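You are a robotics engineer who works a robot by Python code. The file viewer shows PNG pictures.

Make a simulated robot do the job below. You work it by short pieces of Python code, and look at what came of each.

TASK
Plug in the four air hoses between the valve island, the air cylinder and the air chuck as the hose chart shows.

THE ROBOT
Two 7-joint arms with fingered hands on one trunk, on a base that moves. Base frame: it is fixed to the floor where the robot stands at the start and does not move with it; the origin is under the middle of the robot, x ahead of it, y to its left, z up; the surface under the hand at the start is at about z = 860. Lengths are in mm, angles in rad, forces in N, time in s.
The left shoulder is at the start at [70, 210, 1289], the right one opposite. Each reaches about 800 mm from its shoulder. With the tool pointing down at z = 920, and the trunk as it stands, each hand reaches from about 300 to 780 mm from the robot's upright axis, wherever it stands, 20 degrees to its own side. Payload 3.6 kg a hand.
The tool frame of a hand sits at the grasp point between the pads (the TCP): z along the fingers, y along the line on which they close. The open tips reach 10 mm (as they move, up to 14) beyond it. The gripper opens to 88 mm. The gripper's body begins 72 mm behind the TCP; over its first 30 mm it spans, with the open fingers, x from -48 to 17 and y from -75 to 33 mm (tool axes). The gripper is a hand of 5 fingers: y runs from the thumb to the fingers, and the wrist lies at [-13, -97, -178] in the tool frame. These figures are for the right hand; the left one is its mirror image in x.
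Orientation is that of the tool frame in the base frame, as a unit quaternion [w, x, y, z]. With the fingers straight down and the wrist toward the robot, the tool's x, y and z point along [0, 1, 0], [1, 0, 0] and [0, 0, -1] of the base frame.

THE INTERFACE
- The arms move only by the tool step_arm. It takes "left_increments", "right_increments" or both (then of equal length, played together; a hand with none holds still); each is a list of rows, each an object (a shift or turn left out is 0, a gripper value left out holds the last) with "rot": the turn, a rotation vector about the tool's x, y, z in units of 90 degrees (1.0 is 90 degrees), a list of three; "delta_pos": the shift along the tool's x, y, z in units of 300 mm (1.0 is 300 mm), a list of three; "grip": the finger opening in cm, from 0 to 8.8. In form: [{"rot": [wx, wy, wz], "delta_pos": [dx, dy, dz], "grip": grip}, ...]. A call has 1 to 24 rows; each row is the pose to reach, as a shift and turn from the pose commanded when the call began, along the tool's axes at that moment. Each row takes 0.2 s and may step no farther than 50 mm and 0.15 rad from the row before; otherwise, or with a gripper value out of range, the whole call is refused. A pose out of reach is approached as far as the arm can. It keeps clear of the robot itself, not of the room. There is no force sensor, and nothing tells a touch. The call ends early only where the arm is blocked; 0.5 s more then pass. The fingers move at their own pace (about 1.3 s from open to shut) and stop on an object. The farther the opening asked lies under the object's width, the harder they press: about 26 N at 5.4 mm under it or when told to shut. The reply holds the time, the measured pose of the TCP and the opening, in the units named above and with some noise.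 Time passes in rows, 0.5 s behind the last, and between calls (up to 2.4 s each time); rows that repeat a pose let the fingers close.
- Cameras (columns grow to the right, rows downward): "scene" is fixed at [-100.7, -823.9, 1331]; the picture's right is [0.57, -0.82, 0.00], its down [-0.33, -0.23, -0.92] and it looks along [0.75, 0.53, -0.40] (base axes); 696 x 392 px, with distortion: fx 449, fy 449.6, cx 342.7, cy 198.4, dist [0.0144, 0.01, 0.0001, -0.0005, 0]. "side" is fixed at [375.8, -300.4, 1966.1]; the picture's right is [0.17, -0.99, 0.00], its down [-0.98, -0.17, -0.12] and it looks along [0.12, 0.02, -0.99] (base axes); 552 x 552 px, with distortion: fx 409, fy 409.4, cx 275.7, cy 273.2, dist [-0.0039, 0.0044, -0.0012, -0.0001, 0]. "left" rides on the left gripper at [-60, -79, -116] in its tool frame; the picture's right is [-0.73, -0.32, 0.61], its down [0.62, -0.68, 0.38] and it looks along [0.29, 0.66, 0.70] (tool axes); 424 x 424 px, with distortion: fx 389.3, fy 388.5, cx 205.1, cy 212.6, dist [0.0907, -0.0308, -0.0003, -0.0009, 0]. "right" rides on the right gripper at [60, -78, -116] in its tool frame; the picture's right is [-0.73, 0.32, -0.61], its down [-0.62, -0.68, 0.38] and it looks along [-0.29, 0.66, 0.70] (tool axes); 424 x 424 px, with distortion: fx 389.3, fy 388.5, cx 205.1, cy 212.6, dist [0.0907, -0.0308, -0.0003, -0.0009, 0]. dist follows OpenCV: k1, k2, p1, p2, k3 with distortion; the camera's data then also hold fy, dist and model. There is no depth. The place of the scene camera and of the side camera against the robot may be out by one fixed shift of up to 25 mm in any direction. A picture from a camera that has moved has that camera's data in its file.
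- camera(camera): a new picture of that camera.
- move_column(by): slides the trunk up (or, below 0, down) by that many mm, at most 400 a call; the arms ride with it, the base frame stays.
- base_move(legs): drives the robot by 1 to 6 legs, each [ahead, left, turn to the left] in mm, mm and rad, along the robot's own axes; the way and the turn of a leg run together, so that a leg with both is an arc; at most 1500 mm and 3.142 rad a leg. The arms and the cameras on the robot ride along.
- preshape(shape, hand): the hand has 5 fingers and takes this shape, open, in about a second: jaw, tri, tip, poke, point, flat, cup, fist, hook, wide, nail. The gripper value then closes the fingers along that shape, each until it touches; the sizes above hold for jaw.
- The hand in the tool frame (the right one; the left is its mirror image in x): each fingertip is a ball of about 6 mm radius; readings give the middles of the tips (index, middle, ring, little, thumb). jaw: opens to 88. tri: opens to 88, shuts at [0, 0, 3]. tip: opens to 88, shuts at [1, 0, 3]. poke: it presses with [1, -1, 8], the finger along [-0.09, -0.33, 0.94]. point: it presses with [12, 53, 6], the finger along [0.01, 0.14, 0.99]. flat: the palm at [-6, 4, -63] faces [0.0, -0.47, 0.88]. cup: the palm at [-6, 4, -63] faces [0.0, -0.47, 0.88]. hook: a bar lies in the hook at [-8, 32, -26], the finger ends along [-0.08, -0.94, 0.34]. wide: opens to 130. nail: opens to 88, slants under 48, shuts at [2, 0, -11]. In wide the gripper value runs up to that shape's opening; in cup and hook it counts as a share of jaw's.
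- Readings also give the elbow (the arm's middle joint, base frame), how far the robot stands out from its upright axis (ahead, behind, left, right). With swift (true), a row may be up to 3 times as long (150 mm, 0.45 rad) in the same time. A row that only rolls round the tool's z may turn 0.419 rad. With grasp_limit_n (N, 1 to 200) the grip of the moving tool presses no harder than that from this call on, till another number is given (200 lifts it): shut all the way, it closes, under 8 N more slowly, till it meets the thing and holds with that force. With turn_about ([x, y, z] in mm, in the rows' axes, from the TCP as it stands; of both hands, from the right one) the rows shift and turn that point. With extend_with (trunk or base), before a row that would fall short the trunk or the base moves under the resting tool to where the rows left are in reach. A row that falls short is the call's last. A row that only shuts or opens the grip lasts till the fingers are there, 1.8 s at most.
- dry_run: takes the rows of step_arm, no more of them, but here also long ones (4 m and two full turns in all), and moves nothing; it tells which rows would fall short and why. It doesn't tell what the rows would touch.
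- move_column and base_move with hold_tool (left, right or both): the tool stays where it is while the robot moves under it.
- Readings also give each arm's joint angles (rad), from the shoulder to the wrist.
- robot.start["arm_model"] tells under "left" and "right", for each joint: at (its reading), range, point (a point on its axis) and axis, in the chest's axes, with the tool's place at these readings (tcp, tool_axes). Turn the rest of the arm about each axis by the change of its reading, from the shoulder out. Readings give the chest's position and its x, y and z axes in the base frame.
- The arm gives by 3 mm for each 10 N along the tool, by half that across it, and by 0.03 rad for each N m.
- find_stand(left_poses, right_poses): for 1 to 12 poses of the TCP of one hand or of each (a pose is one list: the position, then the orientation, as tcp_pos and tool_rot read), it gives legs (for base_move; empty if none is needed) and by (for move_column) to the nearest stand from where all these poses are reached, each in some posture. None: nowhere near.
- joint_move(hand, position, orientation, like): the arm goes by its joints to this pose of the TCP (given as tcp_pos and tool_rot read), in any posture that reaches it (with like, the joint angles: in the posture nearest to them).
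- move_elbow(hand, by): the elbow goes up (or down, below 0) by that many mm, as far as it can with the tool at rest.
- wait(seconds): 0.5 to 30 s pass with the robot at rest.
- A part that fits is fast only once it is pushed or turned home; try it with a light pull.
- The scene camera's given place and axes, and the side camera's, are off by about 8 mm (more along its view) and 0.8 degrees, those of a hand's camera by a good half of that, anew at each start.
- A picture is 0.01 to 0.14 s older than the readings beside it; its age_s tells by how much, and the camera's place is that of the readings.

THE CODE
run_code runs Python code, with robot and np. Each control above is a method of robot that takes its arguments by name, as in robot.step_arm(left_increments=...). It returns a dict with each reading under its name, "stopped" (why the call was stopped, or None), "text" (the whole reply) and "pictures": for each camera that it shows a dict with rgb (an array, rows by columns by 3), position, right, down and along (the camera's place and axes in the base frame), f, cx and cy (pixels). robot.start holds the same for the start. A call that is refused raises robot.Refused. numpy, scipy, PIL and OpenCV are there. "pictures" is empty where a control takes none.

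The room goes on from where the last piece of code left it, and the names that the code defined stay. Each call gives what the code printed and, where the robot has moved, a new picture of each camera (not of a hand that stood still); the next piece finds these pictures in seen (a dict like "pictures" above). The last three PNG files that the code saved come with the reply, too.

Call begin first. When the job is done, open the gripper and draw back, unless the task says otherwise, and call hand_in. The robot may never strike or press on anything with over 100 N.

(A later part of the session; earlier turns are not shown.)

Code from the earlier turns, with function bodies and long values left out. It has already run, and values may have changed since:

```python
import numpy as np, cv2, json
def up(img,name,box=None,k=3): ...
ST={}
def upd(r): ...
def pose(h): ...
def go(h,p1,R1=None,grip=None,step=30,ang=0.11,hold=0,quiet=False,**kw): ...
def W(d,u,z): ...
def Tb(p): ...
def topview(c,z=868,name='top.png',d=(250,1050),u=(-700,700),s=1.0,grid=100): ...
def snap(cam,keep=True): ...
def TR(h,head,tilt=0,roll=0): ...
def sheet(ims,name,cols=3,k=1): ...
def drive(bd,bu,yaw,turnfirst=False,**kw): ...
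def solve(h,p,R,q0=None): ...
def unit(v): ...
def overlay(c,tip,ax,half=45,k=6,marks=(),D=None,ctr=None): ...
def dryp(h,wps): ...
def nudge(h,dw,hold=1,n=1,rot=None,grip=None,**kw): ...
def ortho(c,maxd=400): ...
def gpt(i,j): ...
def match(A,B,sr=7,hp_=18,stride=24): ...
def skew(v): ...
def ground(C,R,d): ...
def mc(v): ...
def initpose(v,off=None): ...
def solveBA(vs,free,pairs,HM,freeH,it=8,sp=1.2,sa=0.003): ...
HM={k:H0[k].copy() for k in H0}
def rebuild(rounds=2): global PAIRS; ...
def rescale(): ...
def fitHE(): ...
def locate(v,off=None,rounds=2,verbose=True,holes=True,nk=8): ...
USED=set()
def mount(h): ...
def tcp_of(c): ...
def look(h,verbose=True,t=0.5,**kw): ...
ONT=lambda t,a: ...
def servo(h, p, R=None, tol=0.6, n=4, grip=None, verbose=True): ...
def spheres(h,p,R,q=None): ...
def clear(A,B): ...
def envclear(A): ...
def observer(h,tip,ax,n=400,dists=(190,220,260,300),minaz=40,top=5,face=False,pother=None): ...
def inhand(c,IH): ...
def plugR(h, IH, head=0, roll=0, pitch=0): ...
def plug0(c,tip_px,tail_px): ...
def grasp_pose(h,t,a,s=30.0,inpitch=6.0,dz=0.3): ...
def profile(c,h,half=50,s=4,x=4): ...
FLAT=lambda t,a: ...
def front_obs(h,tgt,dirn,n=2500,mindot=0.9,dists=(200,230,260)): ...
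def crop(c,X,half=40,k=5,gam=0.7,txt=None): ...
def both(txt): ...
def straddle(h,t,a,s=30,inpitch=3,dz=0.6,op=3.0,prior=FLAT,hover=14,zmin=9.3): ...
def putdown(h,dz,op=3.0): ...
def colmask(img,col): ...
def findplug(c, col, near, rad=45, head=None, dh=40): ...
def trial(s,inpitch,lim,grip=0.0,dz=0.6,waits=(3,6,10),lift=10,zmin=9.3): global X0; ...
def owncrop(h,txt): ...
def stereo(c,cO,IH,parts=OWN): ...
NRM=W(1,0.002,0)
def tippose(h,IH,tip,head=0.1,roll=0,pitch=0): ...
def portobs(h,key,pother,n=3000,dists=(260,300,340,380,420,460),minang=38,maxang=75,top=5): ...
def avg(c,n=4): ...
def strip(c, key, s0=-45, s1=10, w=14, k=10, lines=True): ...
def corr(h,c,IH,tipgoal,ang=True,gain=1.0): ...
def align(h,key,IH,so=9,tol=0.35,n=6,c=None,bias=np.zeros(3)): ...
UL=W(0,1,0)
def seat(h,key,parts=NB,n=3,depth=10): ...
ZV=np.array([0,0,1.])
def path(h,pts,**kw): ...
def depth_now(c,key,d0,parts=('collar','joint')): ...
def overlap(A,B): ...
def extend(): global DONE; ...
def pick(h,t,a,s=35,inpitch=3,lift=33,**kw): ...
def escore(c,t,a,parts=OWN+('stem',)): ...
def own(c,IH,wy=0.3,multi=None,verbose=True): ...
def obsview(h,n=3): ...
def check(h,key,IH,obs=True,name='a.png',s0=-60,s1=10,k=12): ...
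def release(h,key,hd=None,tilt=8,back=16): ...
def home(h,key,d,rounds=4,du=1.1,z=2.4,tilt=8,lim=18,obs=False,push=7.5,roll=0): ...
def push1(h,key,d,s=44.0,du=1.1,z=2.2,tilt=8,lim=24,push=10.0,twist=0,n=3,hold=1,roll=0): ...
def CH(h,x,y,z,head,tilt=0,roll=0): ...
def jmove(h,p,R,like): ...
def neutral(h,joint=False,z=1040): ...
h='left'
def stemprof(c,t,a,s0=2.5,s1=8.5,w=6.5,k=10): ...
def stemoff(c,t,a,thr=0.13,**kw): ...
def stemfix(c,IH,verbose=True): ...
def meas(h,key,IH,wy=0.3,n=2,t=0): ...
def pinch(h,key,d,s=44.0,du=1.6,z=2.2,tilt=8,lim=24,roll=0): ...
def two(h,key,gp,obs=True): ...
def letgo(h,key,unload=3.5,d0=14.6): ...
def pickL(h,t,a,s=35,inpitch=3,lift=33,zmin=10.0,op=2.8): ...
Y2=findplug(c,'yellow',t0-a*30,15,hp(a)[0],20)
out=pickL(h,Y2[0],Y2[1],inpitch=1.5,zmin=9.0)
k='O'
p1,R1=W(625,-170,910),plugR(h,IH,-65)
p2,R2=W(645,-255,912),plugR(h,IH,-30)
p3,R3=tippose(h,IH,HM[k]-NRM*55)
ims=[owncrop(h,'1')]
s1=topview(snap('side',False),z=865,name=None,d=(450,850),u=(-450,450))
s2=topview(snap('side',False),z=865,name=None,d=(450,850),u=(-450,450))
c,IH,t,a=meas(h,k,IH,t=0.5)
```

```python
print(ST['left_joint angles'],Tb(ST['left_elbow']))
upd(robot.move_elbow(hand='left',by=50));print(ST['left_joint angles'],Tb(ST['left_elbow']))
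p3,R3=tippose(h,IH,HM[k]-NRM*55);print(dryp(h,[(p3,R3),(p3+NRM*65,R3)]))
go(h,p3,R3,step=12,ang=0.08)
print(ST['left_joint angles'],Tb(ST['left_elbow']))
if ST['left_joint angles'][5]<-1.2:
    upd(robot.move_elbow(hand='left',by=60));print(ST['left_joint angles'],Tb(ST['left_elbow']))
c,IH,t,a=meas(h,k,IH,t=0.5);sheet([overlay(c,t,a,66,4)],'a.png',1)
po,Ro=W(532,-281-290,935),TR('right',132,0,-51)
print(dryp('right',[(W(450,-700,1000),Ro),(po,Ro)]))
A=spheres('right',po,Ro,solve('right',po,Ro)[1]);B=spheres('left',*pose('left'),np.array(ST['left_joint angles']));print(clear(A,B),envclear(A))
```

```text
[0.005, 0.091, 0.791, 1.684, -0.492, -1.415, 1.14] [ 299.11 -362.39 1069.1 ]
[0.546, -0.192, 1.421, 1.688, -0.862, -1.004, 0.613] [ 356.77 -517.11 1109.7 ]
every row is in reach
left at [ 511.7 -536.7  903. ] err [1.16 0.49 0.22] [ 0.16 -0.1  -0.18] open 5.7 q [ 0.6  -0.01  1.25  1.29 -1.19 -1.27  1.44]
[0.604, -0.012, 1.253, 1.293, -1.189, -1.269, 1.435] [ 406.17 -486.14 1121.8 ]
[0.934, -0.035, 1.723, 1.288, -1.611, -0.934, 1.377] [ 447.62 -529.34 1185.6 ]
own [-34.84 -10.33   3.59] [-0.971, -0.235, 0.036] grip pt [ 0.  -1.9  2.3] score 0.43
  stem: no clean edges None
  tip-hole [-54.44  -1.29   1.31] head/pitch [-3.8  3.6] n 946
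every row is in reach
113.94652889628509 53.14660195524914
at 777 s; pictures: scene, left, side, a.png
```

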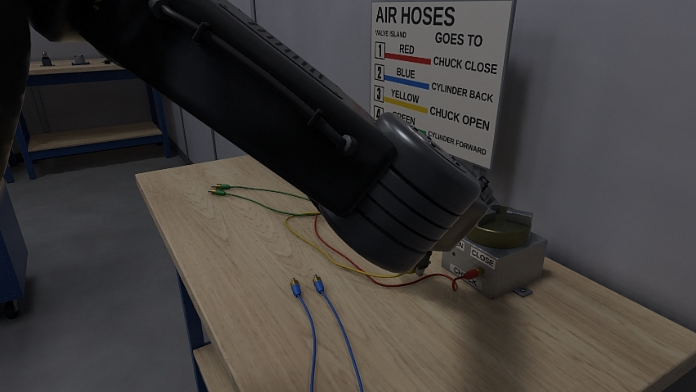

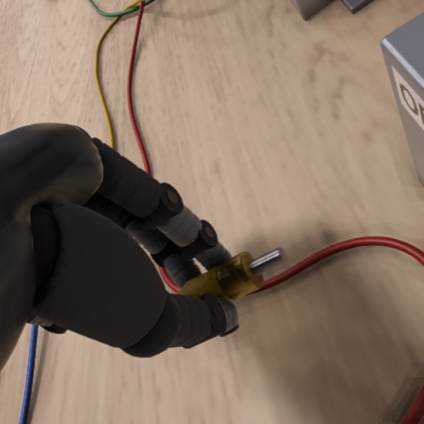

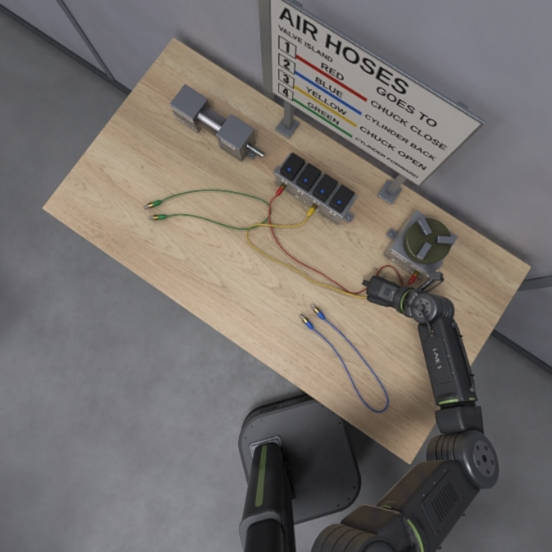

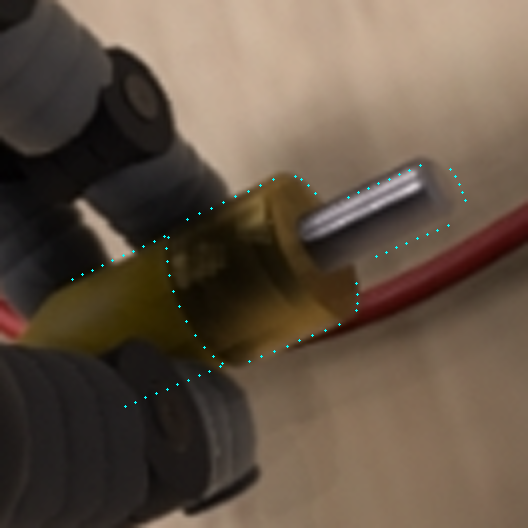

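```python
go('right',W(450,-700,1000),Ro,quiet=True);go('right',po,Ro,quiet=True)
def stemedges(c,t,a,thr=0.13,**kw):
    w,im,l=stemprof(c,t,a,**kw);ed=[]
    for sg in(-1,1):
        m=(w*sg>5.2);bg=im[m].mean(0)
        ww=w[w*sg>=0][::sg];dv=np.abs(im[w*sg>=0][::sg]-bg).max(1)/bg.max();dv[np.abs(ww)>5.2]=0
        i=np.where(dv>thr)[0]
        if len(i)==0 or abs(ww[i[-1]])>5.0:ed.append(None);continue
        i=i[-1];ed.append(ww[i]+(ww[i+1]-ww[i])*(dv[i]-thr)/(dv[i]-dv[i+1]))
    return ed,l
def stemfix(c,IH,verbose=True):
    t,a=inhand(c,IH);ed,l=stemedges(c,t,a)
    if None not in ed and 5.5<ed[1]-ed[0]<6.5:o=(ed[0]+ed[1])/2
    elif ed[0] is not None and abs(ed[0]+3.0)<1.5:o=ed[0]+3.02
    else:
        if verbose:print('  stem: no clean edges',ed)
        return IH
    pv=t-a*29;a2=unit(t-a*5.5+l*o-pv);t2=pv+a2*29;pc,Rg=tcp_of(c)
    if verbose:print('  stem off %.2f'%o,[e and round(float(e),2) for e in ed])
    return dict(t=Rg.T@(t2-pc),a=Rg.T@a2,score=IH.get('score'))
c,IH=align(h,k,IH,so=24,tol=0.8,n=1)
c,ims=check(h,k,IH,obs=True,name='b.png',s0=-70,s1=5,k=11)
co=obsview('right');t,a=inhand(c,IH)
sheet([overlay(c,t,a,66,4,marks=[HM[k]]),overlay(co,t,a,33,8,marks=[HM[k]])],'a.png',2)
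```

```text
right at [ 119.5 -820.3 1001.2] err [0.3  3.28 1.2 ] [ 0.22 -0.26  0.07] open 19.7 q [ 0.92  0.46 -1.76  1.46  0.49  0.52  0.42]
right at [ 245.7 -742.8  930.2] err [-1.61 -2.6  -4.8 ] [-0.34  0.28  0.12] open 19.7 q [ 0.75 -0.09 -1.75  0.8   0.45  0.6   0.41]
own [-34.87 -10.32   3.6 ] [-0.971, -0.235, 0.039] grip pt [ 0.  -1.9  2.2] score 0.40
  stem off -0.72 [-3.74, None]
  tip-hole [-54.77  -0.49   1.24] head/pitch [-2.3  4.2] n 939
own [-35.44 -10.71   2.7 ] [-0.977, -0.209, 0.05] grip pt [ 0.  -3.1  0.9] score 0.41
  stem off -0.63 [-3.65, None]
  tip-hole [-24.26  -0.07   1.81] head/pitch [ 1.  -0.5] n 816
tcp [ 717.63 -278.23  905.13] read [ 718.26 -276.32  904.4 ] tip if no slip [-24.24  -0.03   1.83] n 820 open 5.8 [[-7.4, 5.8, 3.2], [8.0, 9.2, 3.9], [-0.3, -14.6, 3.7]]
at 785 s; pictures: scene, right, left, side, b.png, a.png
```

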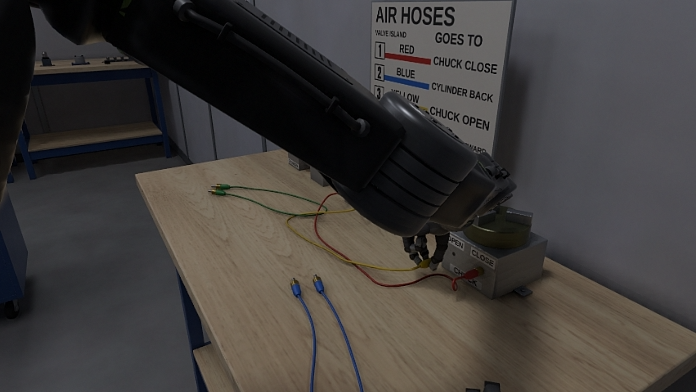

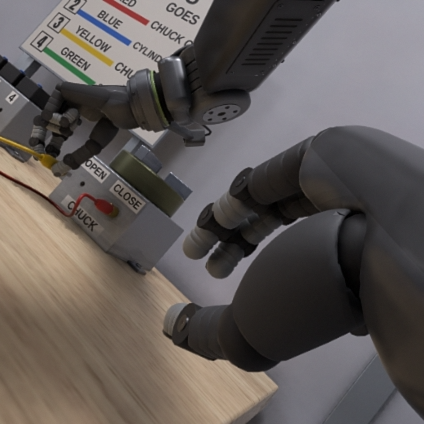

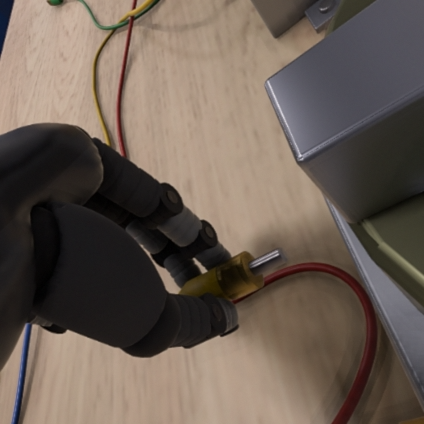

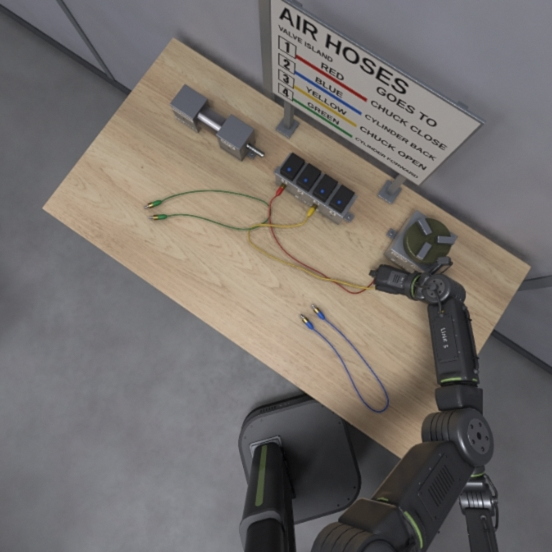

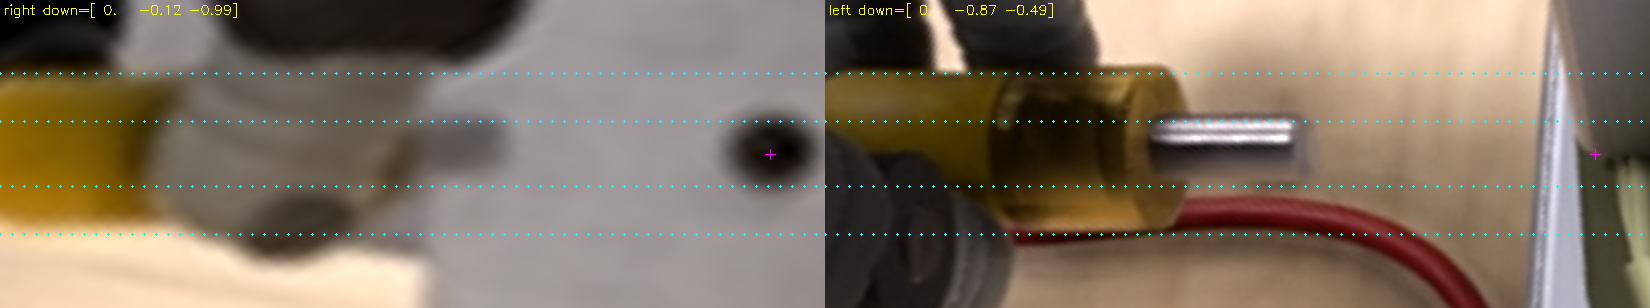

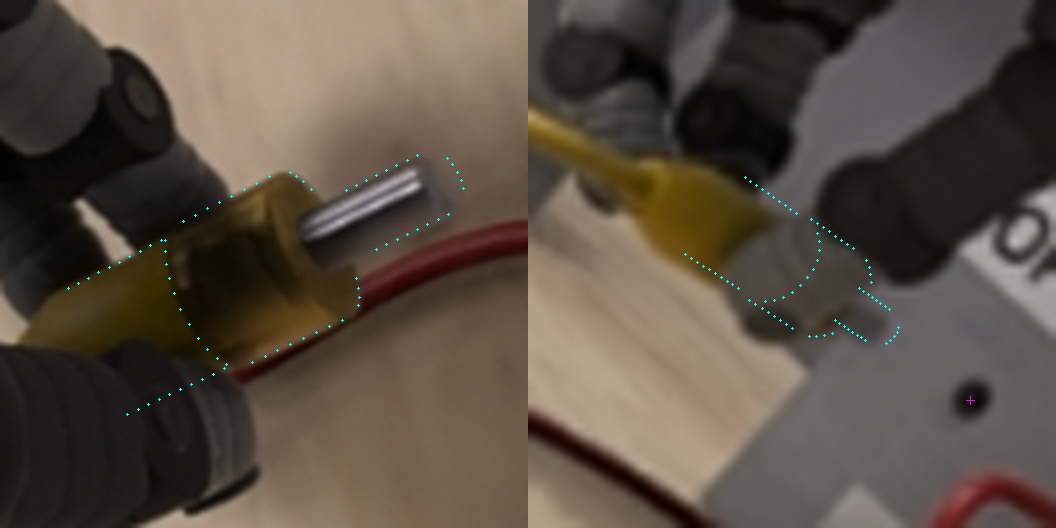

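```python
pc,Rg=tcp_of(c);tt=HM[k]-NRM*26.5+UL*0.5+ZV*0.6;aa=unit(NRM+UL*0.005+ZV*0.015)
IH=dict(t=Rg.T@(tt-pc),a=Rg.T@aa);print(IH,'cam',Tb(c['position']))
corr(h,c,IH,HM[k]-NRM*13,ang=False)
c,ims=check(h,k,IH,obs=True,name='a.png')
```

```text
{'t': array([-33.44,  -9.12,   3.51]), 'a': array([-0.98, -0.2 ,  0.01])} cam [ 792.96 -349.31 1023.79]
tcp [ 731.6  -279.72  903.68] read [ 731.88 -278.47  902.6 ] tip if no slip [-12.53  -0.99  -0.93] n 620 open 5.8 [[-7.4, 5.8, 3.2], [8.0, 9.2, 3.9], [-0.3, -14.6, 3.7]]
at 786 s; pictures: scene, left, side, a.png
```

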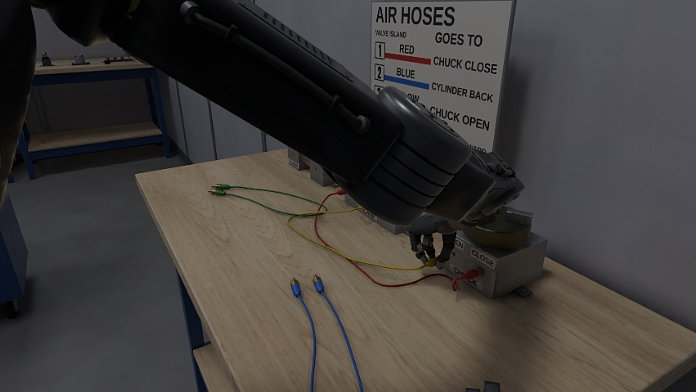

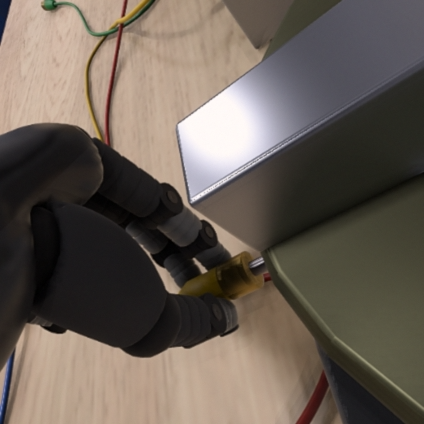

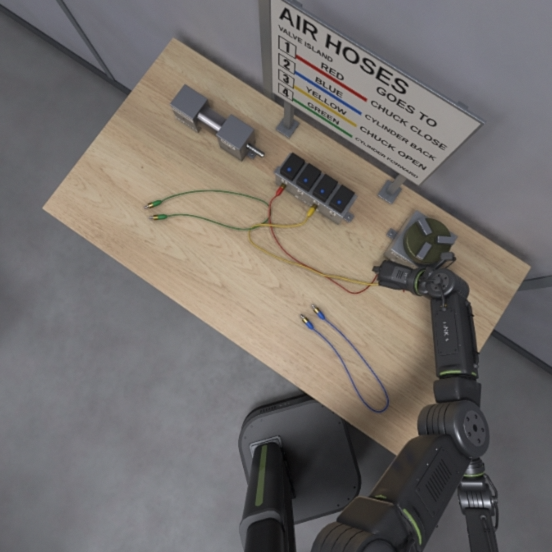

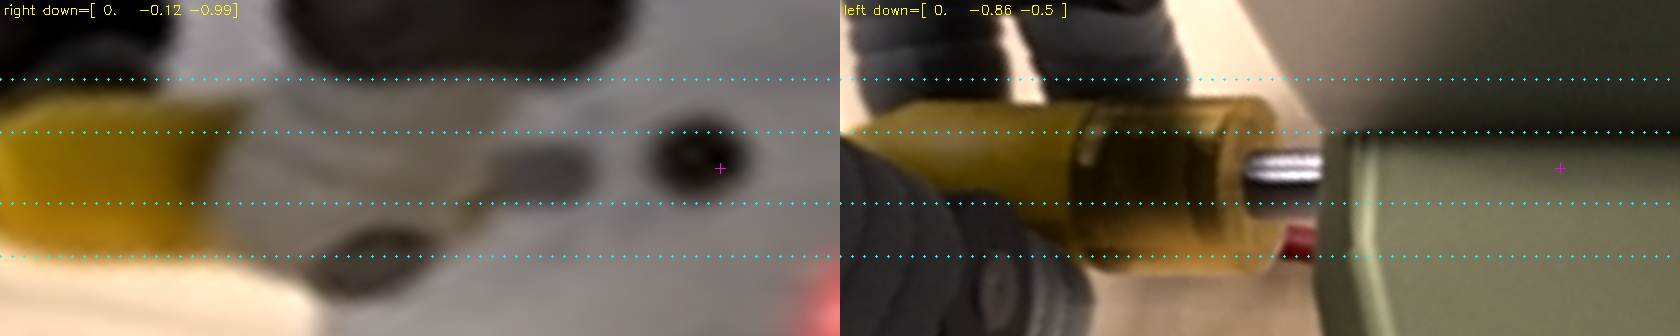

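```python
def blind(h,key,IH,so,tol=0.35,n=5,bias=np.zeros(3)):
    for i in range(n+1):
        v=avg(snap(h,False),2);c=locate(v,verbose=False);t,a=inhand(c,IH);e=t-HM[key]-bias;lat=e-NRM*(e@NRM)
        print('  tip-hole',Tb(e),'n',v['n'])
        if (np.linalg.norm(lat)<tol and abs(e@NRM+so)<2) or i==n:break
        nudge(h,-lat*0.9-NRM*((e@NRM+so) if abs(e@NRM+so)>1.5 else 0),hold=1,n=2)
    return c
c=blind(h,k,IH,9,bias=ZV*0.15)
c,ims=check(h,k,IH,obs=True,name='a.png')
```

```text
tip-hole [-12.59  -1.06  -1.13] n 618
  tip-hole [-9.69  0.82 -0.32] n 620
  tip-hole [-10.07  -0.47   0.39] n 620
  tip-hole [-10.3    0.75  -0.2 ] n 626
  tip-hole [-10.72  -0.2    0.05] n 634
tcp [ 733.34 -278.88  904.65] read [ 733.94 -276.98  904.3 ] tip if no slip [-10.78  -0.19   0.12] n 637 open 5.8 [[-7.4, 5.8, 3.2], [8.0, 9.2, 3.9], [-0.3, -14.6, 3.7]]
at 789 s; pictures: scene, side, a.png
```

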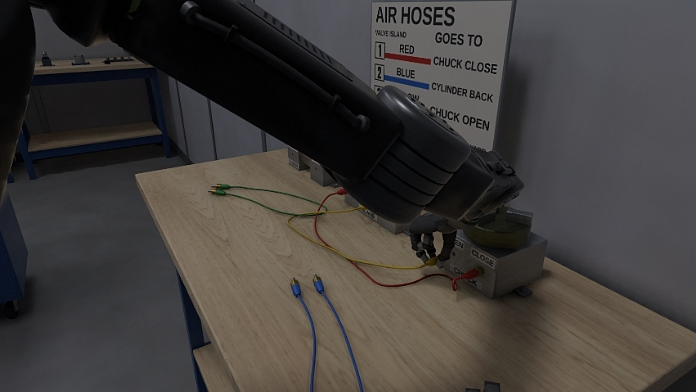

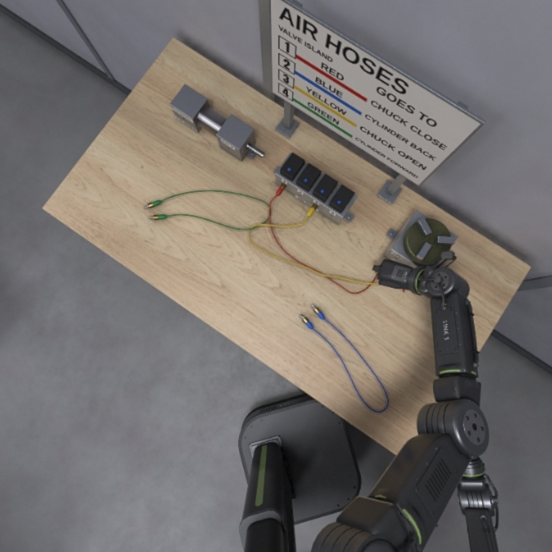

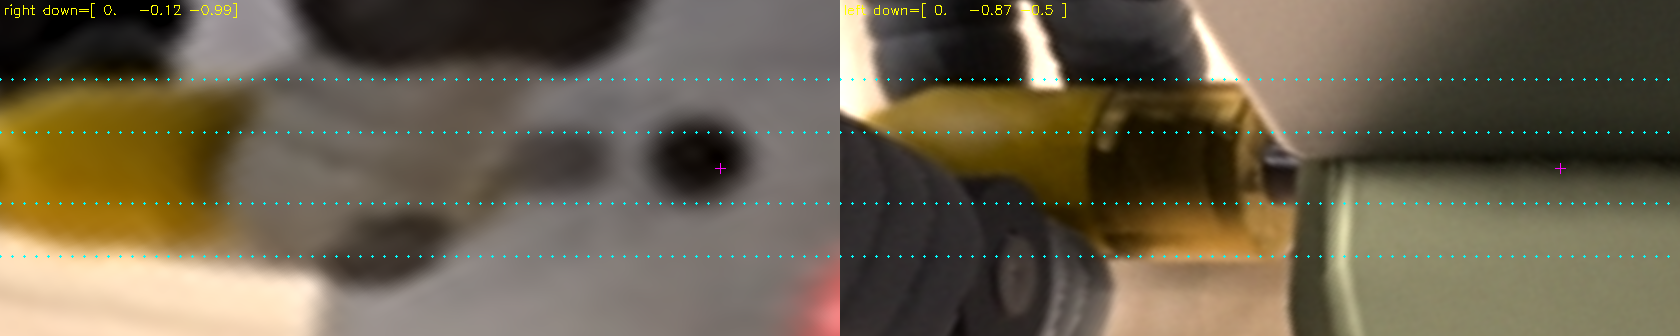

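```python
USED.add(k)
nudge(h,NRM*15.5+UL*0.2,n=6,hold=1)
c,ims=check(h,k,IH,obs=True,name='a.png')
```

```text
tcp [ 748.66 -278.14  904.61] read [ 749.58 -275.35  904.7 ] tip if no slip [4.53 0.59 0.  ] n 518 open 5.8 [[-8.0, 5.1, 3.7], [8.0, 9.2, 3.9], [1.4, -14.3, 2.9]]
at 790 s; pictures: scene, left, side, a.png
```

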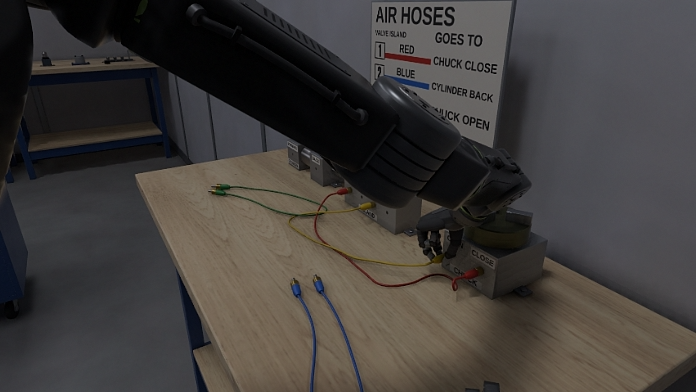

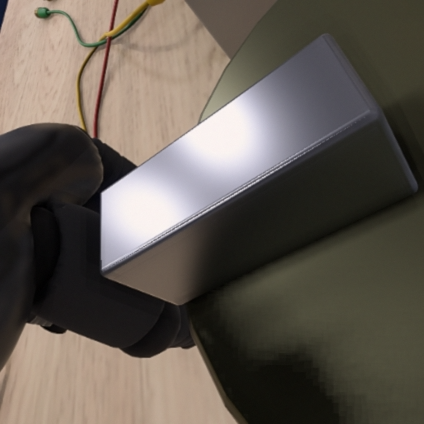

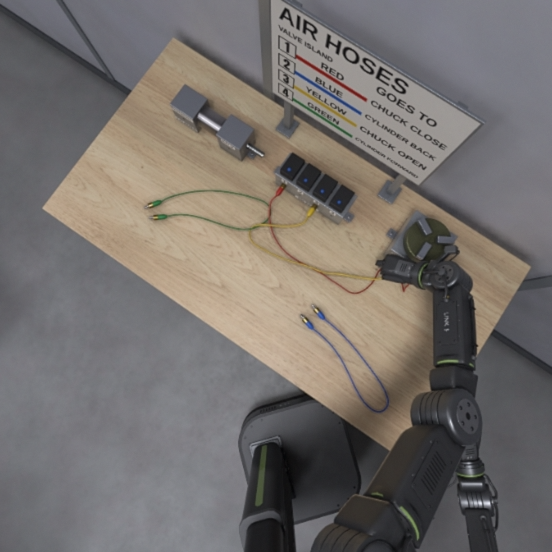

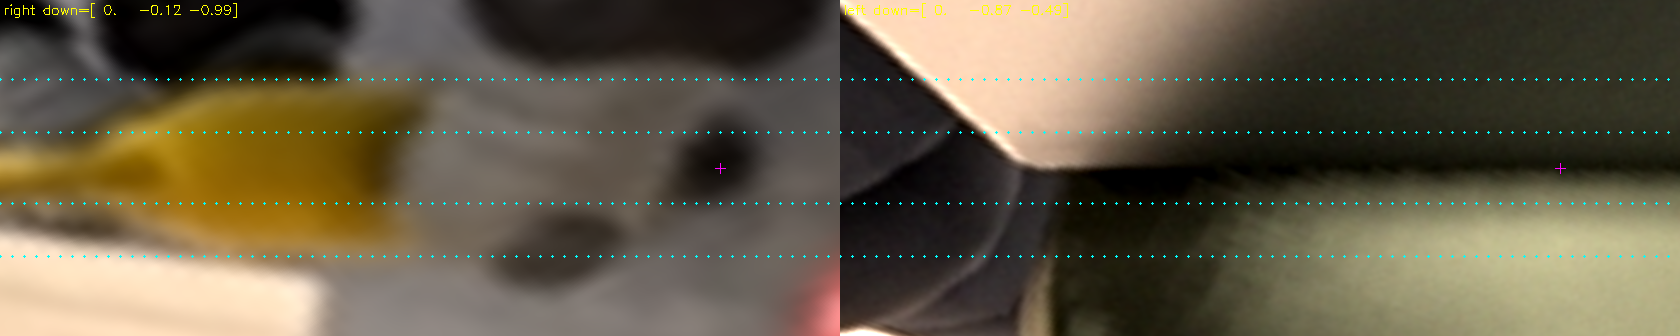

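```python
co=obsview('right');up(np.clip(co['rgb'].astype(float)*1.6,0,255).astype(np.uint8),'a.png',(20,50,260,250),5)
pc,Rg=tcp_of(c)
for nm,q in [('corner1',[-17,-75,-72]),('corner2',[-17,-40,-72]),('c3',[-20,-57,-60]),('c4',[-20,-30,-85]),('cam',[-60,-79,-116])]:print(nm,Tb(pc+Rg@q))
```

```text
corner1 [ 778.68 -349.21  976.34]
corner2 [ 771.53 -314.95  976.68]
c3 [ 778.26 -330.79  964.61]
c4 [ 772.07 -304.75  989.86]
cam [ 820.38 -345.04 1021.56]
at 790 s; pictures: a.png
```

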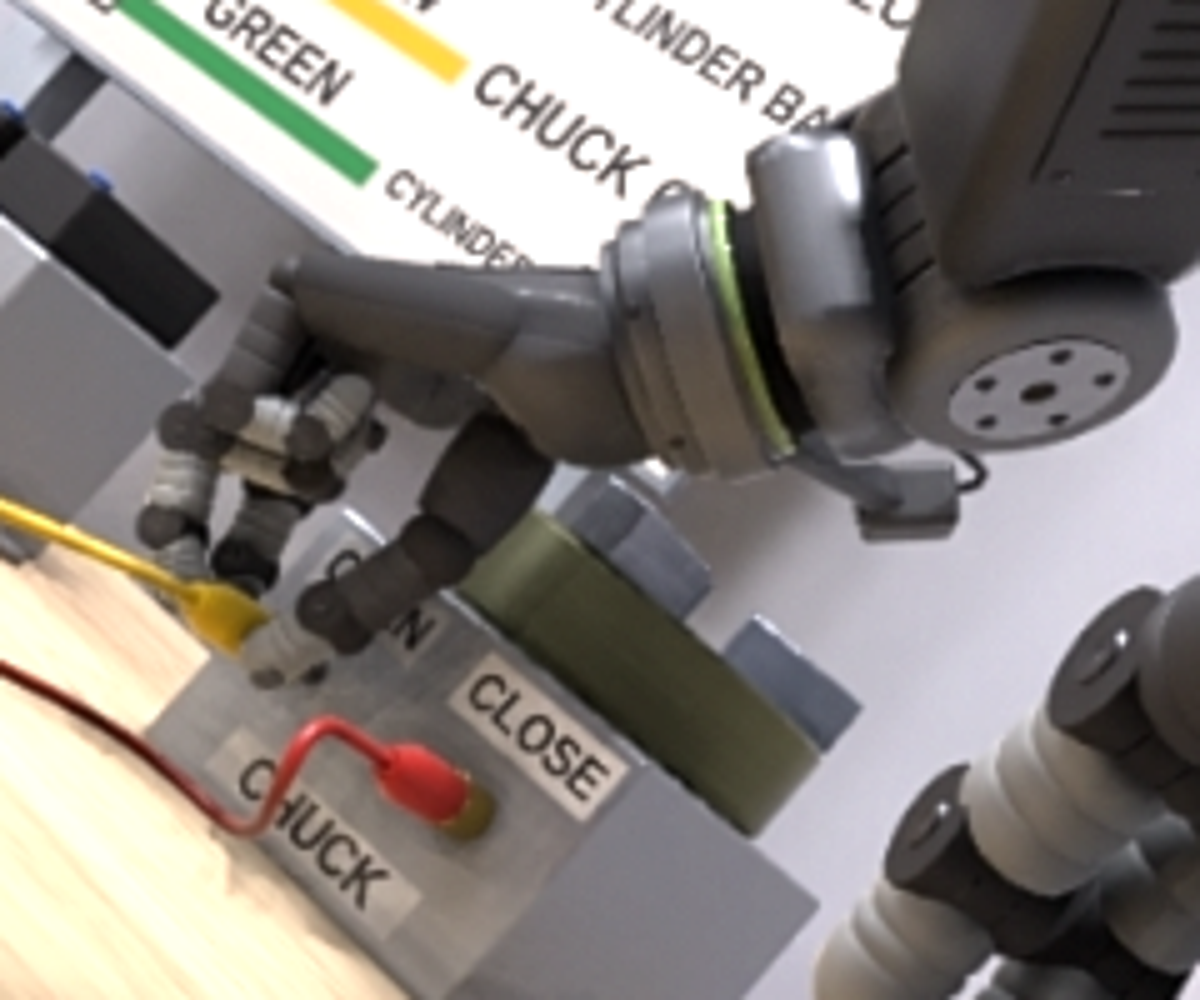

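```python
nudge(h,-UL*0.6+NRM*1,hold=0,grasp_limit_n=8)
path(h,[NRM*1.5,NRM*3-ZV*0.5,NRM*4-UL*0.6-ZV*0.3,NRM*5+ZV*0.3,NRM*5.7+UL*0.4,NRM*6.2-ZV*0.3,NRM*6.2])
c,ims=check(h,k,IH,obs=True,name='a.png')
```

```text
tcp [ 754.83 -278.42  903.96] read [ 755.47 -275.74  903.9 ] tip if no slip [10.7   0.36 -0.77] n 429 open 5.7 [[-6.8, 5.0, 3.6], [6.6, 9.1, 2.3], [1.9, -14.4, 2.8]]
at 793 s; pictures: scene, left, side, a.png
```

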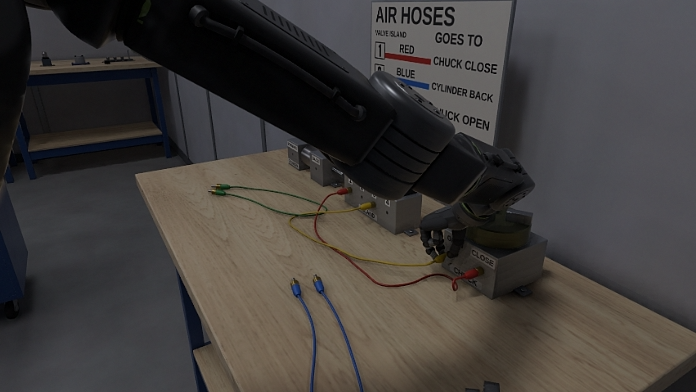

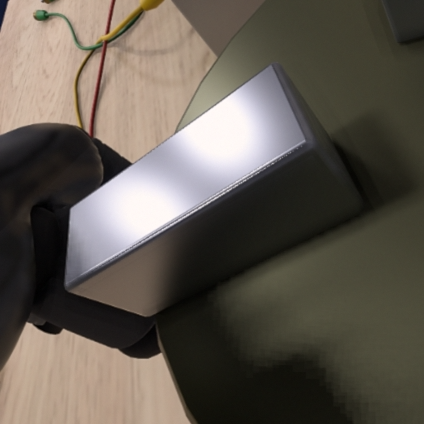

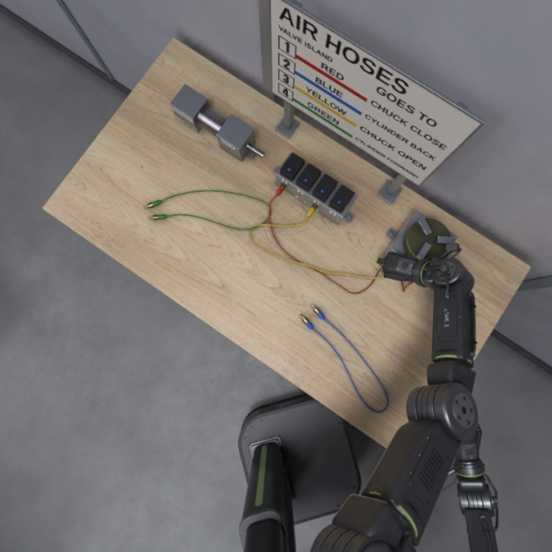

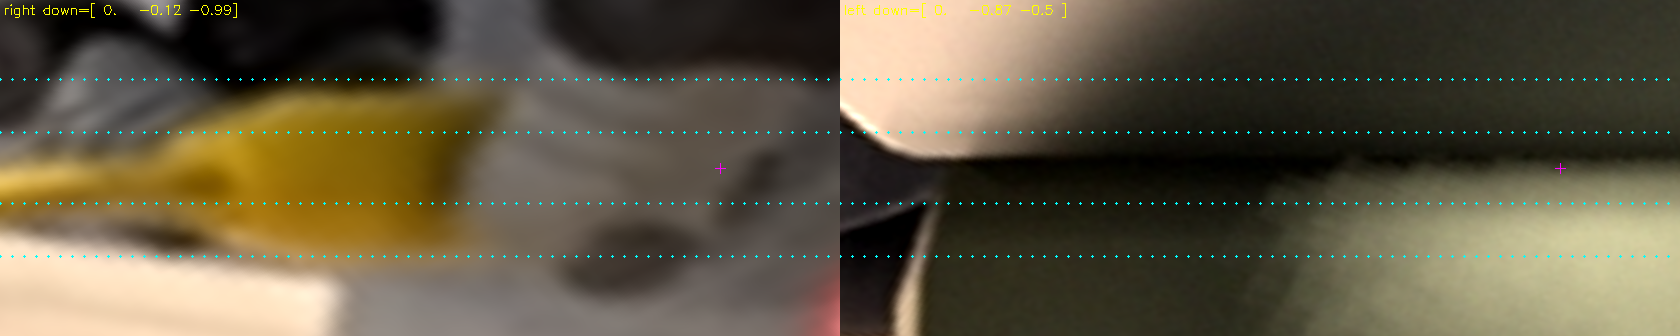

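```python
release(h,k)
v=avg(snap(h,False),2);c=locate(v,verbose=False);d=depth_now(c,k,9.0,('collar','joint','body'))
i0=[strip(c,k,-60,10,14,10),strip(obsview('right'),k,-60,10,14,10)]
if 8<d<11:
    upd(robot.preshape(shape='tip',hand=h));nudge(h,[0,0,0],grip=2.8,hold=1,grasp_limit_n=200)
    gp=pinch(h,k,d,du=3.0,z=3.3,tilt=12)
    c,ims=two(h,k,gp);i0+=ims
sheet(i0,'a.png',2)
```

```text
depth 9.19 [ 0.2 -0.2] e 0.11
tcp-gp [-0.28  0.28 -0.42] open 10.2 [[-1.1, 12.3, 3.0], [1.1, -8.1, 2.5]]
at 807 s; pictures: scene, left, side, a.png
```

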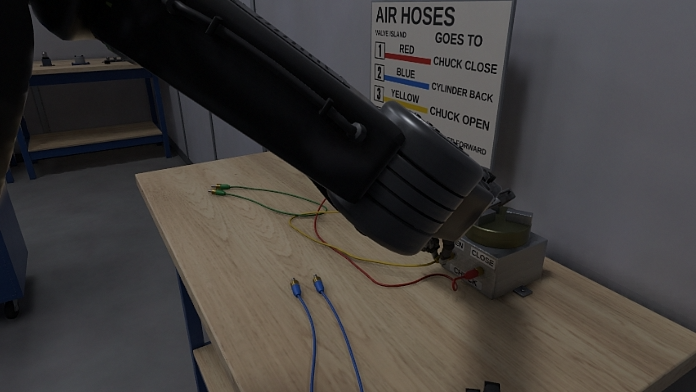

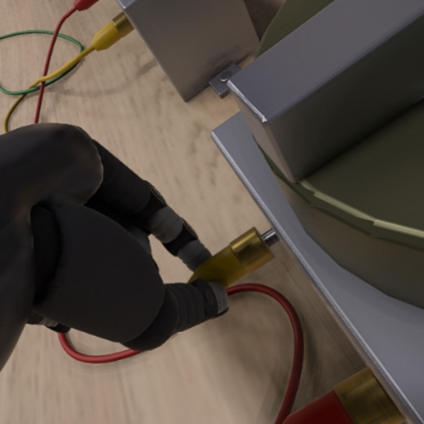

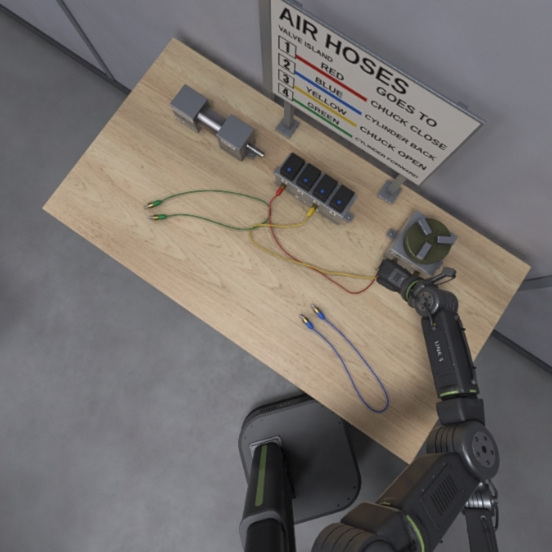

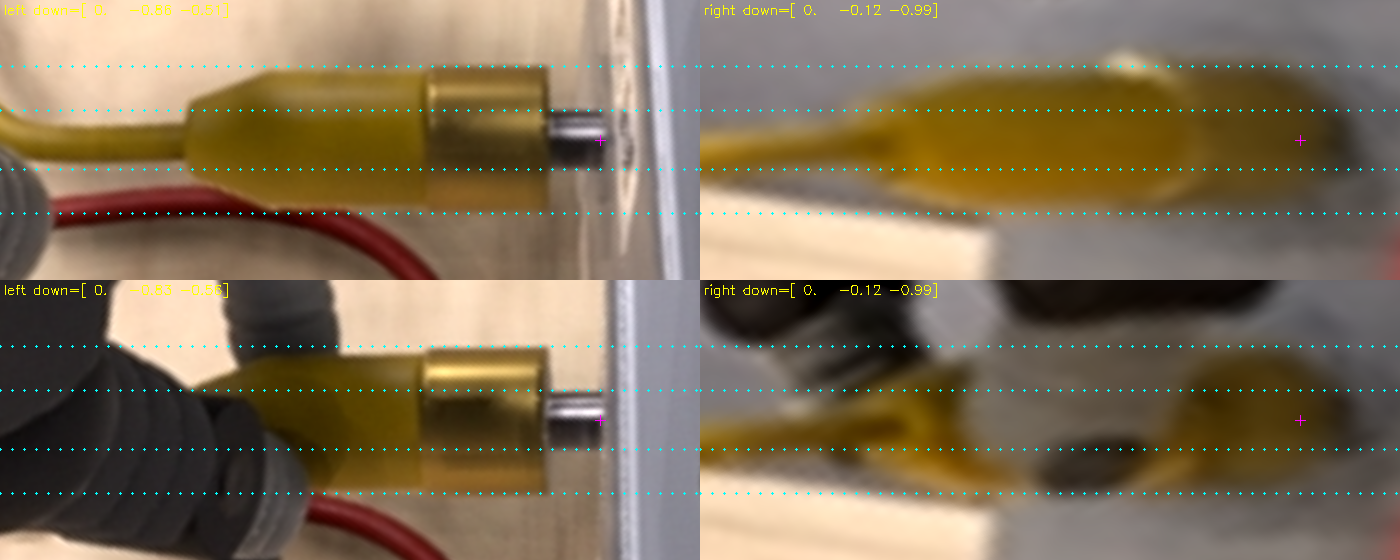

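```python
nudge(h,NRM*6+ZV*0.5-UL*0.8,n=2,hold=1);c,ims=two(h,k,gp)
nudge(h,NRM*4-UL*0.3,n=2,hold=1);c,i2=two(h,k,gp);sheet(ims+i2,'a.png',2)
```

```text
tcp-gp [3.02 1.15 0.97] open 9.3 [[-1.1, 12.3, 3.0], [1.8, -8.0, 2.3]]
tcp-gp [5.1  0.78 1.29] open 8.8 [[0.2, 11.8, 2.9], [3.5, -7.4, 0.5]]
at 809 s; pictures: scene, left, side, a.png
```

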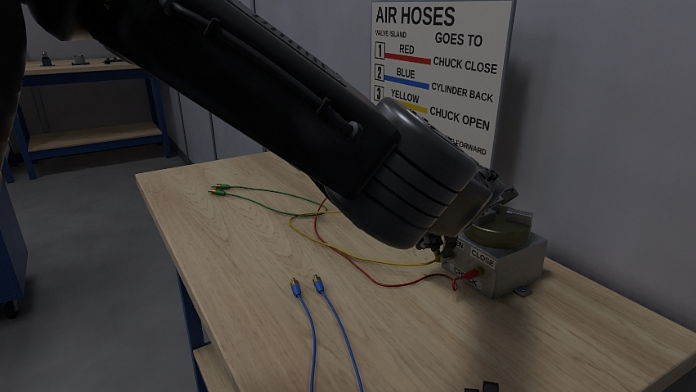

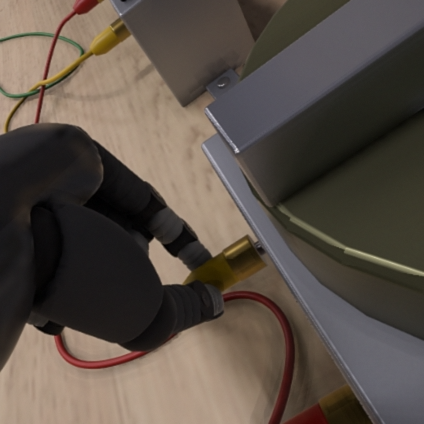

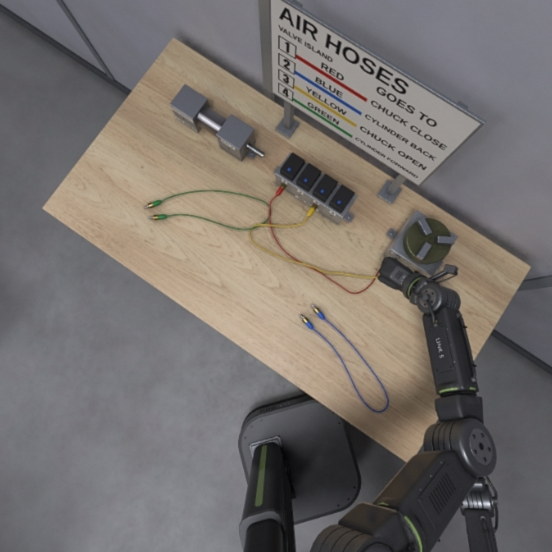

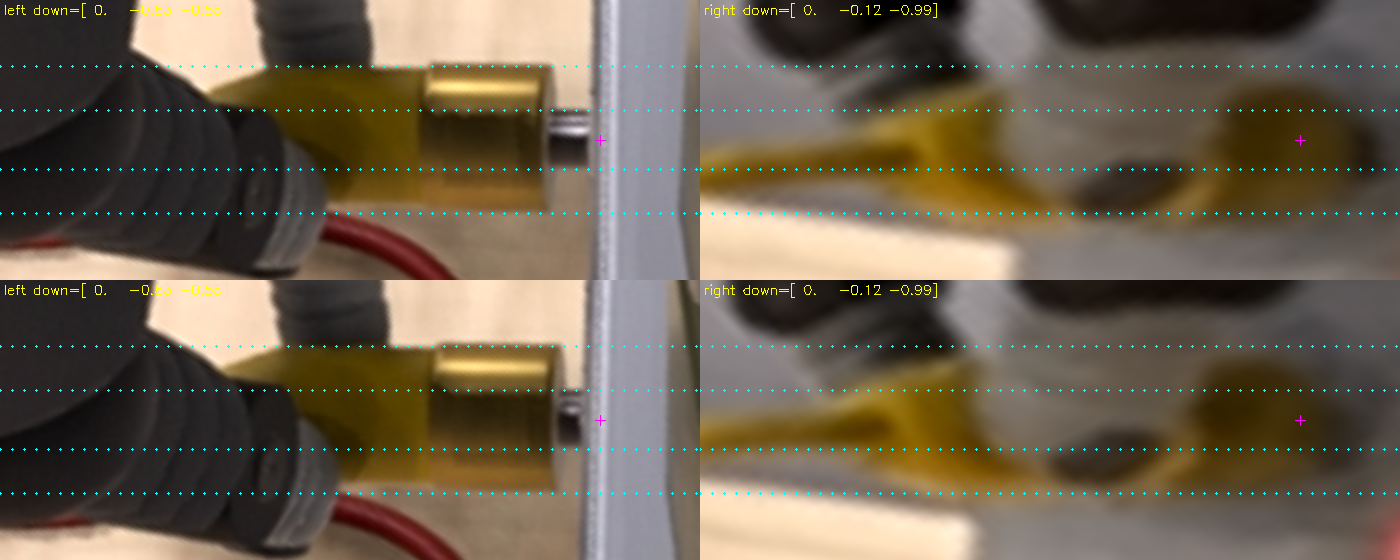

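```python
nudge(h,NRM*0.5-UL*1.4,n=1,hold=1);c,ims=two(h,k,gp)
nudge(h,NRM*2.5,n=2,hold=1);c,i2=two(h,k,gp);sheet(ims+i2,'a.png',2)
```

```text
tcp-gp [5.33 0.38 1.53] open 8.7 [[0.2, 11.8, 2.9], [2.0, -7.2, 0.8]]
tcp-gp [ 9.28 -0.75  2.05] open 8.7 [[0.2, 11.8, 2.9], [0.8, -6.6, 2.0]]
at 810 s; pictures: scene, left, side, a.png
```

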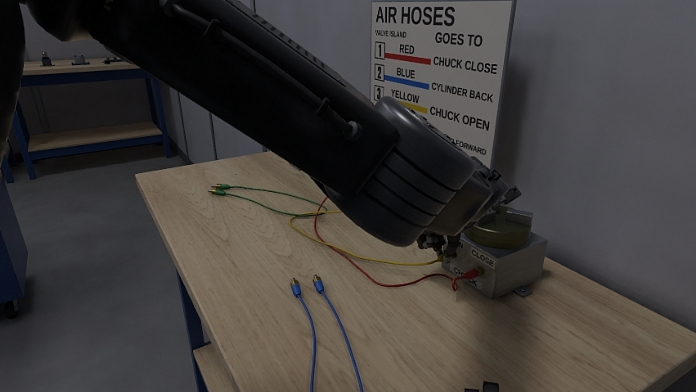

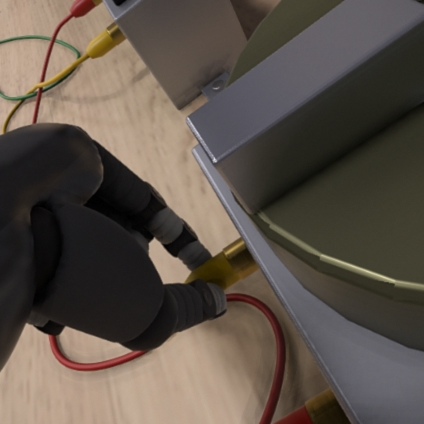

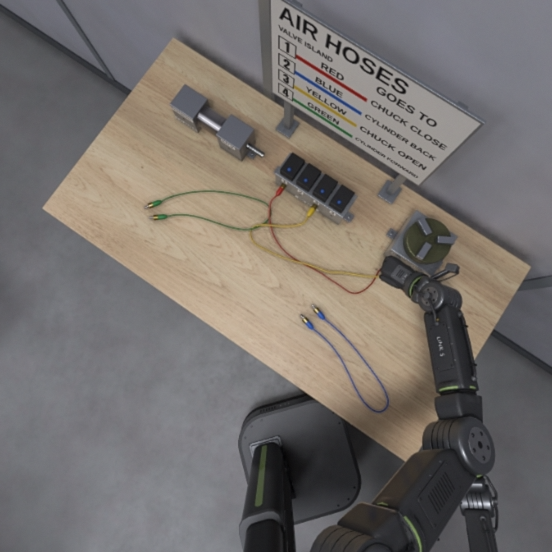

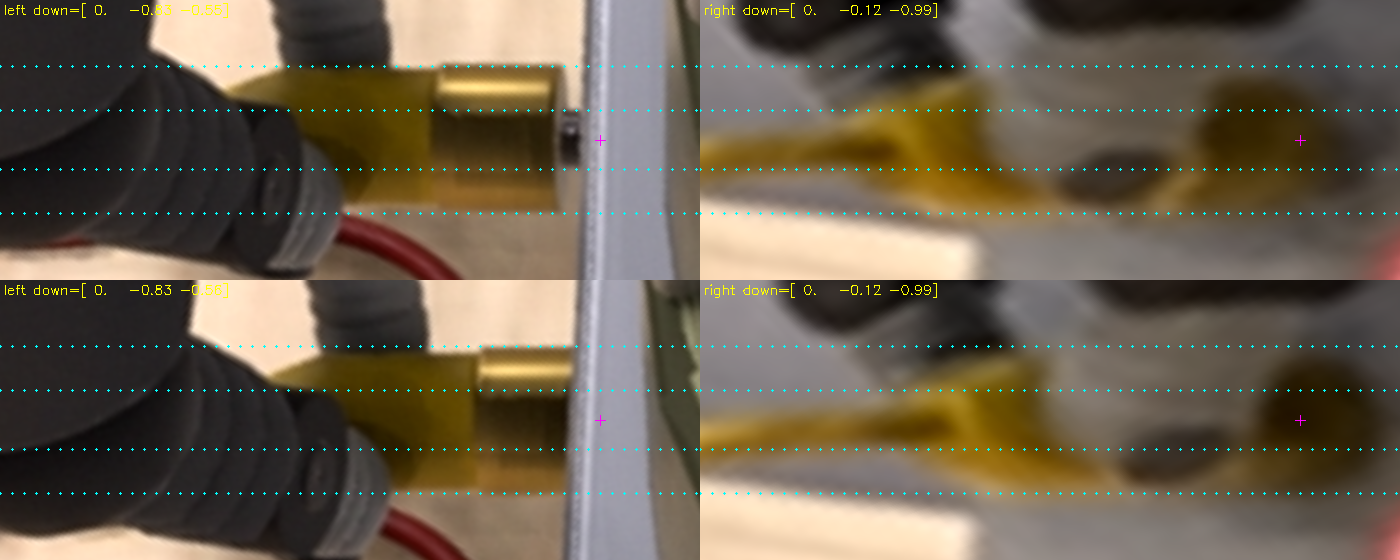

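```python
nudge(h,NRM*0.8,hold=1)
d,im=letgo(h,k,4.0);sheet([im],'a.png',1)
```

```text
depth 14.83 [ 0.3 -0. ] e 0.06
at 814 s; pictures: scene, left, side, a.png
```

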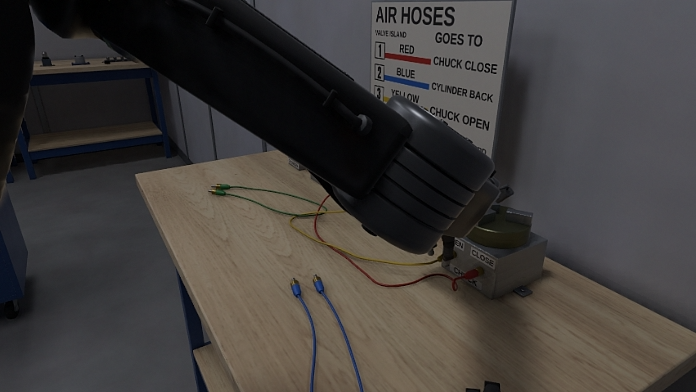

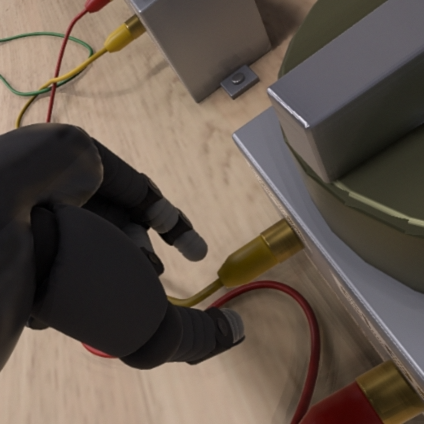

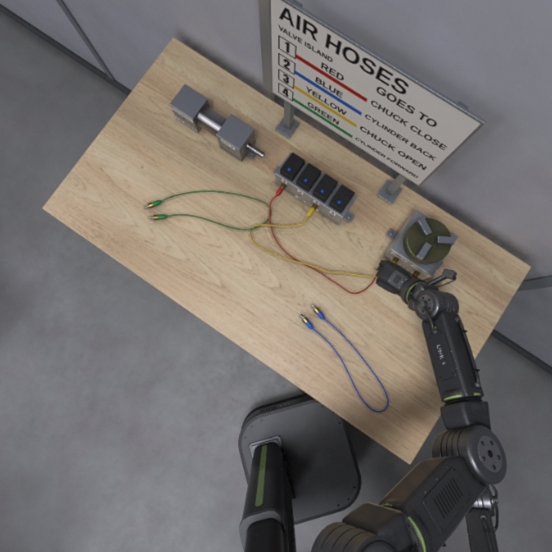

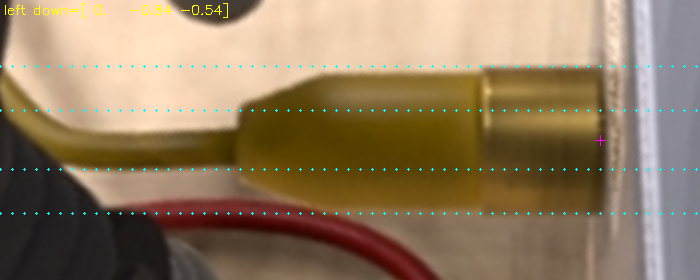

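```python
nudge(h,-NRM*20+ZV*40,n=3,hold=0)
upd(robot.preshape(shape='tri',hand=h));nudge(h,[0,0,0],grip=2.8,hold=0,grasp_limit_n=200)
go('right',W(450,-700,1000),Ro,quiet=True);neutral('right')
pL,RL=W(600,-230,1010),TR('left',-70,0)
print(dryp(h,[(pL,RL)]));go(h,pL,RL)
drive(62,-290,-40)
sv=snap('side',False); topview(sv,z=865,name='top.png',d=(400,850),u=(-400,500),s=1.6)
print(ST['left_joint angles'],Tb(ST['left_elbow']),ST['chest'] if 'chest' in ST else [k_ for k_ in ST])
```

```text
every row is in reach
right at [ -204.1 -1010.8  1039. ] err [-0.21 -1.72 -1.  ] [ 0.36 -0.1   0.32] open 19.7 q [-0.31  0.43  0.01  2.25  0.02 -0.88  0.45]
every row is in reach
left at [ 451.7 -458.4 1009.7] err [ 1.1  -0.29 -0.3 ] [-0.16  0.01  0.2 ] open 25.7 q [ 1.15  0.03  2.02  2.13 -0.35 -1.28 -1.36]
base [  57.81 -285.53  -40.13] L [ 598.36  -12.27 1009.9 ] R [ 229.81 -787.62 1039.5 ]
[1.152, 0.028, 2.016, 2.124, -0.351, -1.279, -1.36] [ 480.12 -324.08 1236.6 ] ['stopped', 'text', 'clock', 'left_tcp_pos', 'left_tool_rot', 'left_opening', 'left_shape', 'left_fingertips', 'left_joint angles', 'left_elbow', 'right_tcp_pos', 'right_tool_rot', 'right_opening', 'right_shape', 'right_fingertips', 'right_joint angles', 'right_elbow', 'trunk travel left (down, up)', 'robot x, y, heading', 'stands out', 'chest position', 'chest axes', "right joints allow a turn about the tool's z of", "left joints allow a turn about the tool's z of", 'right hand out of reach, approached as far as the arm can']
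at 829 s; pictures: scene, right, left, side, top.png
```

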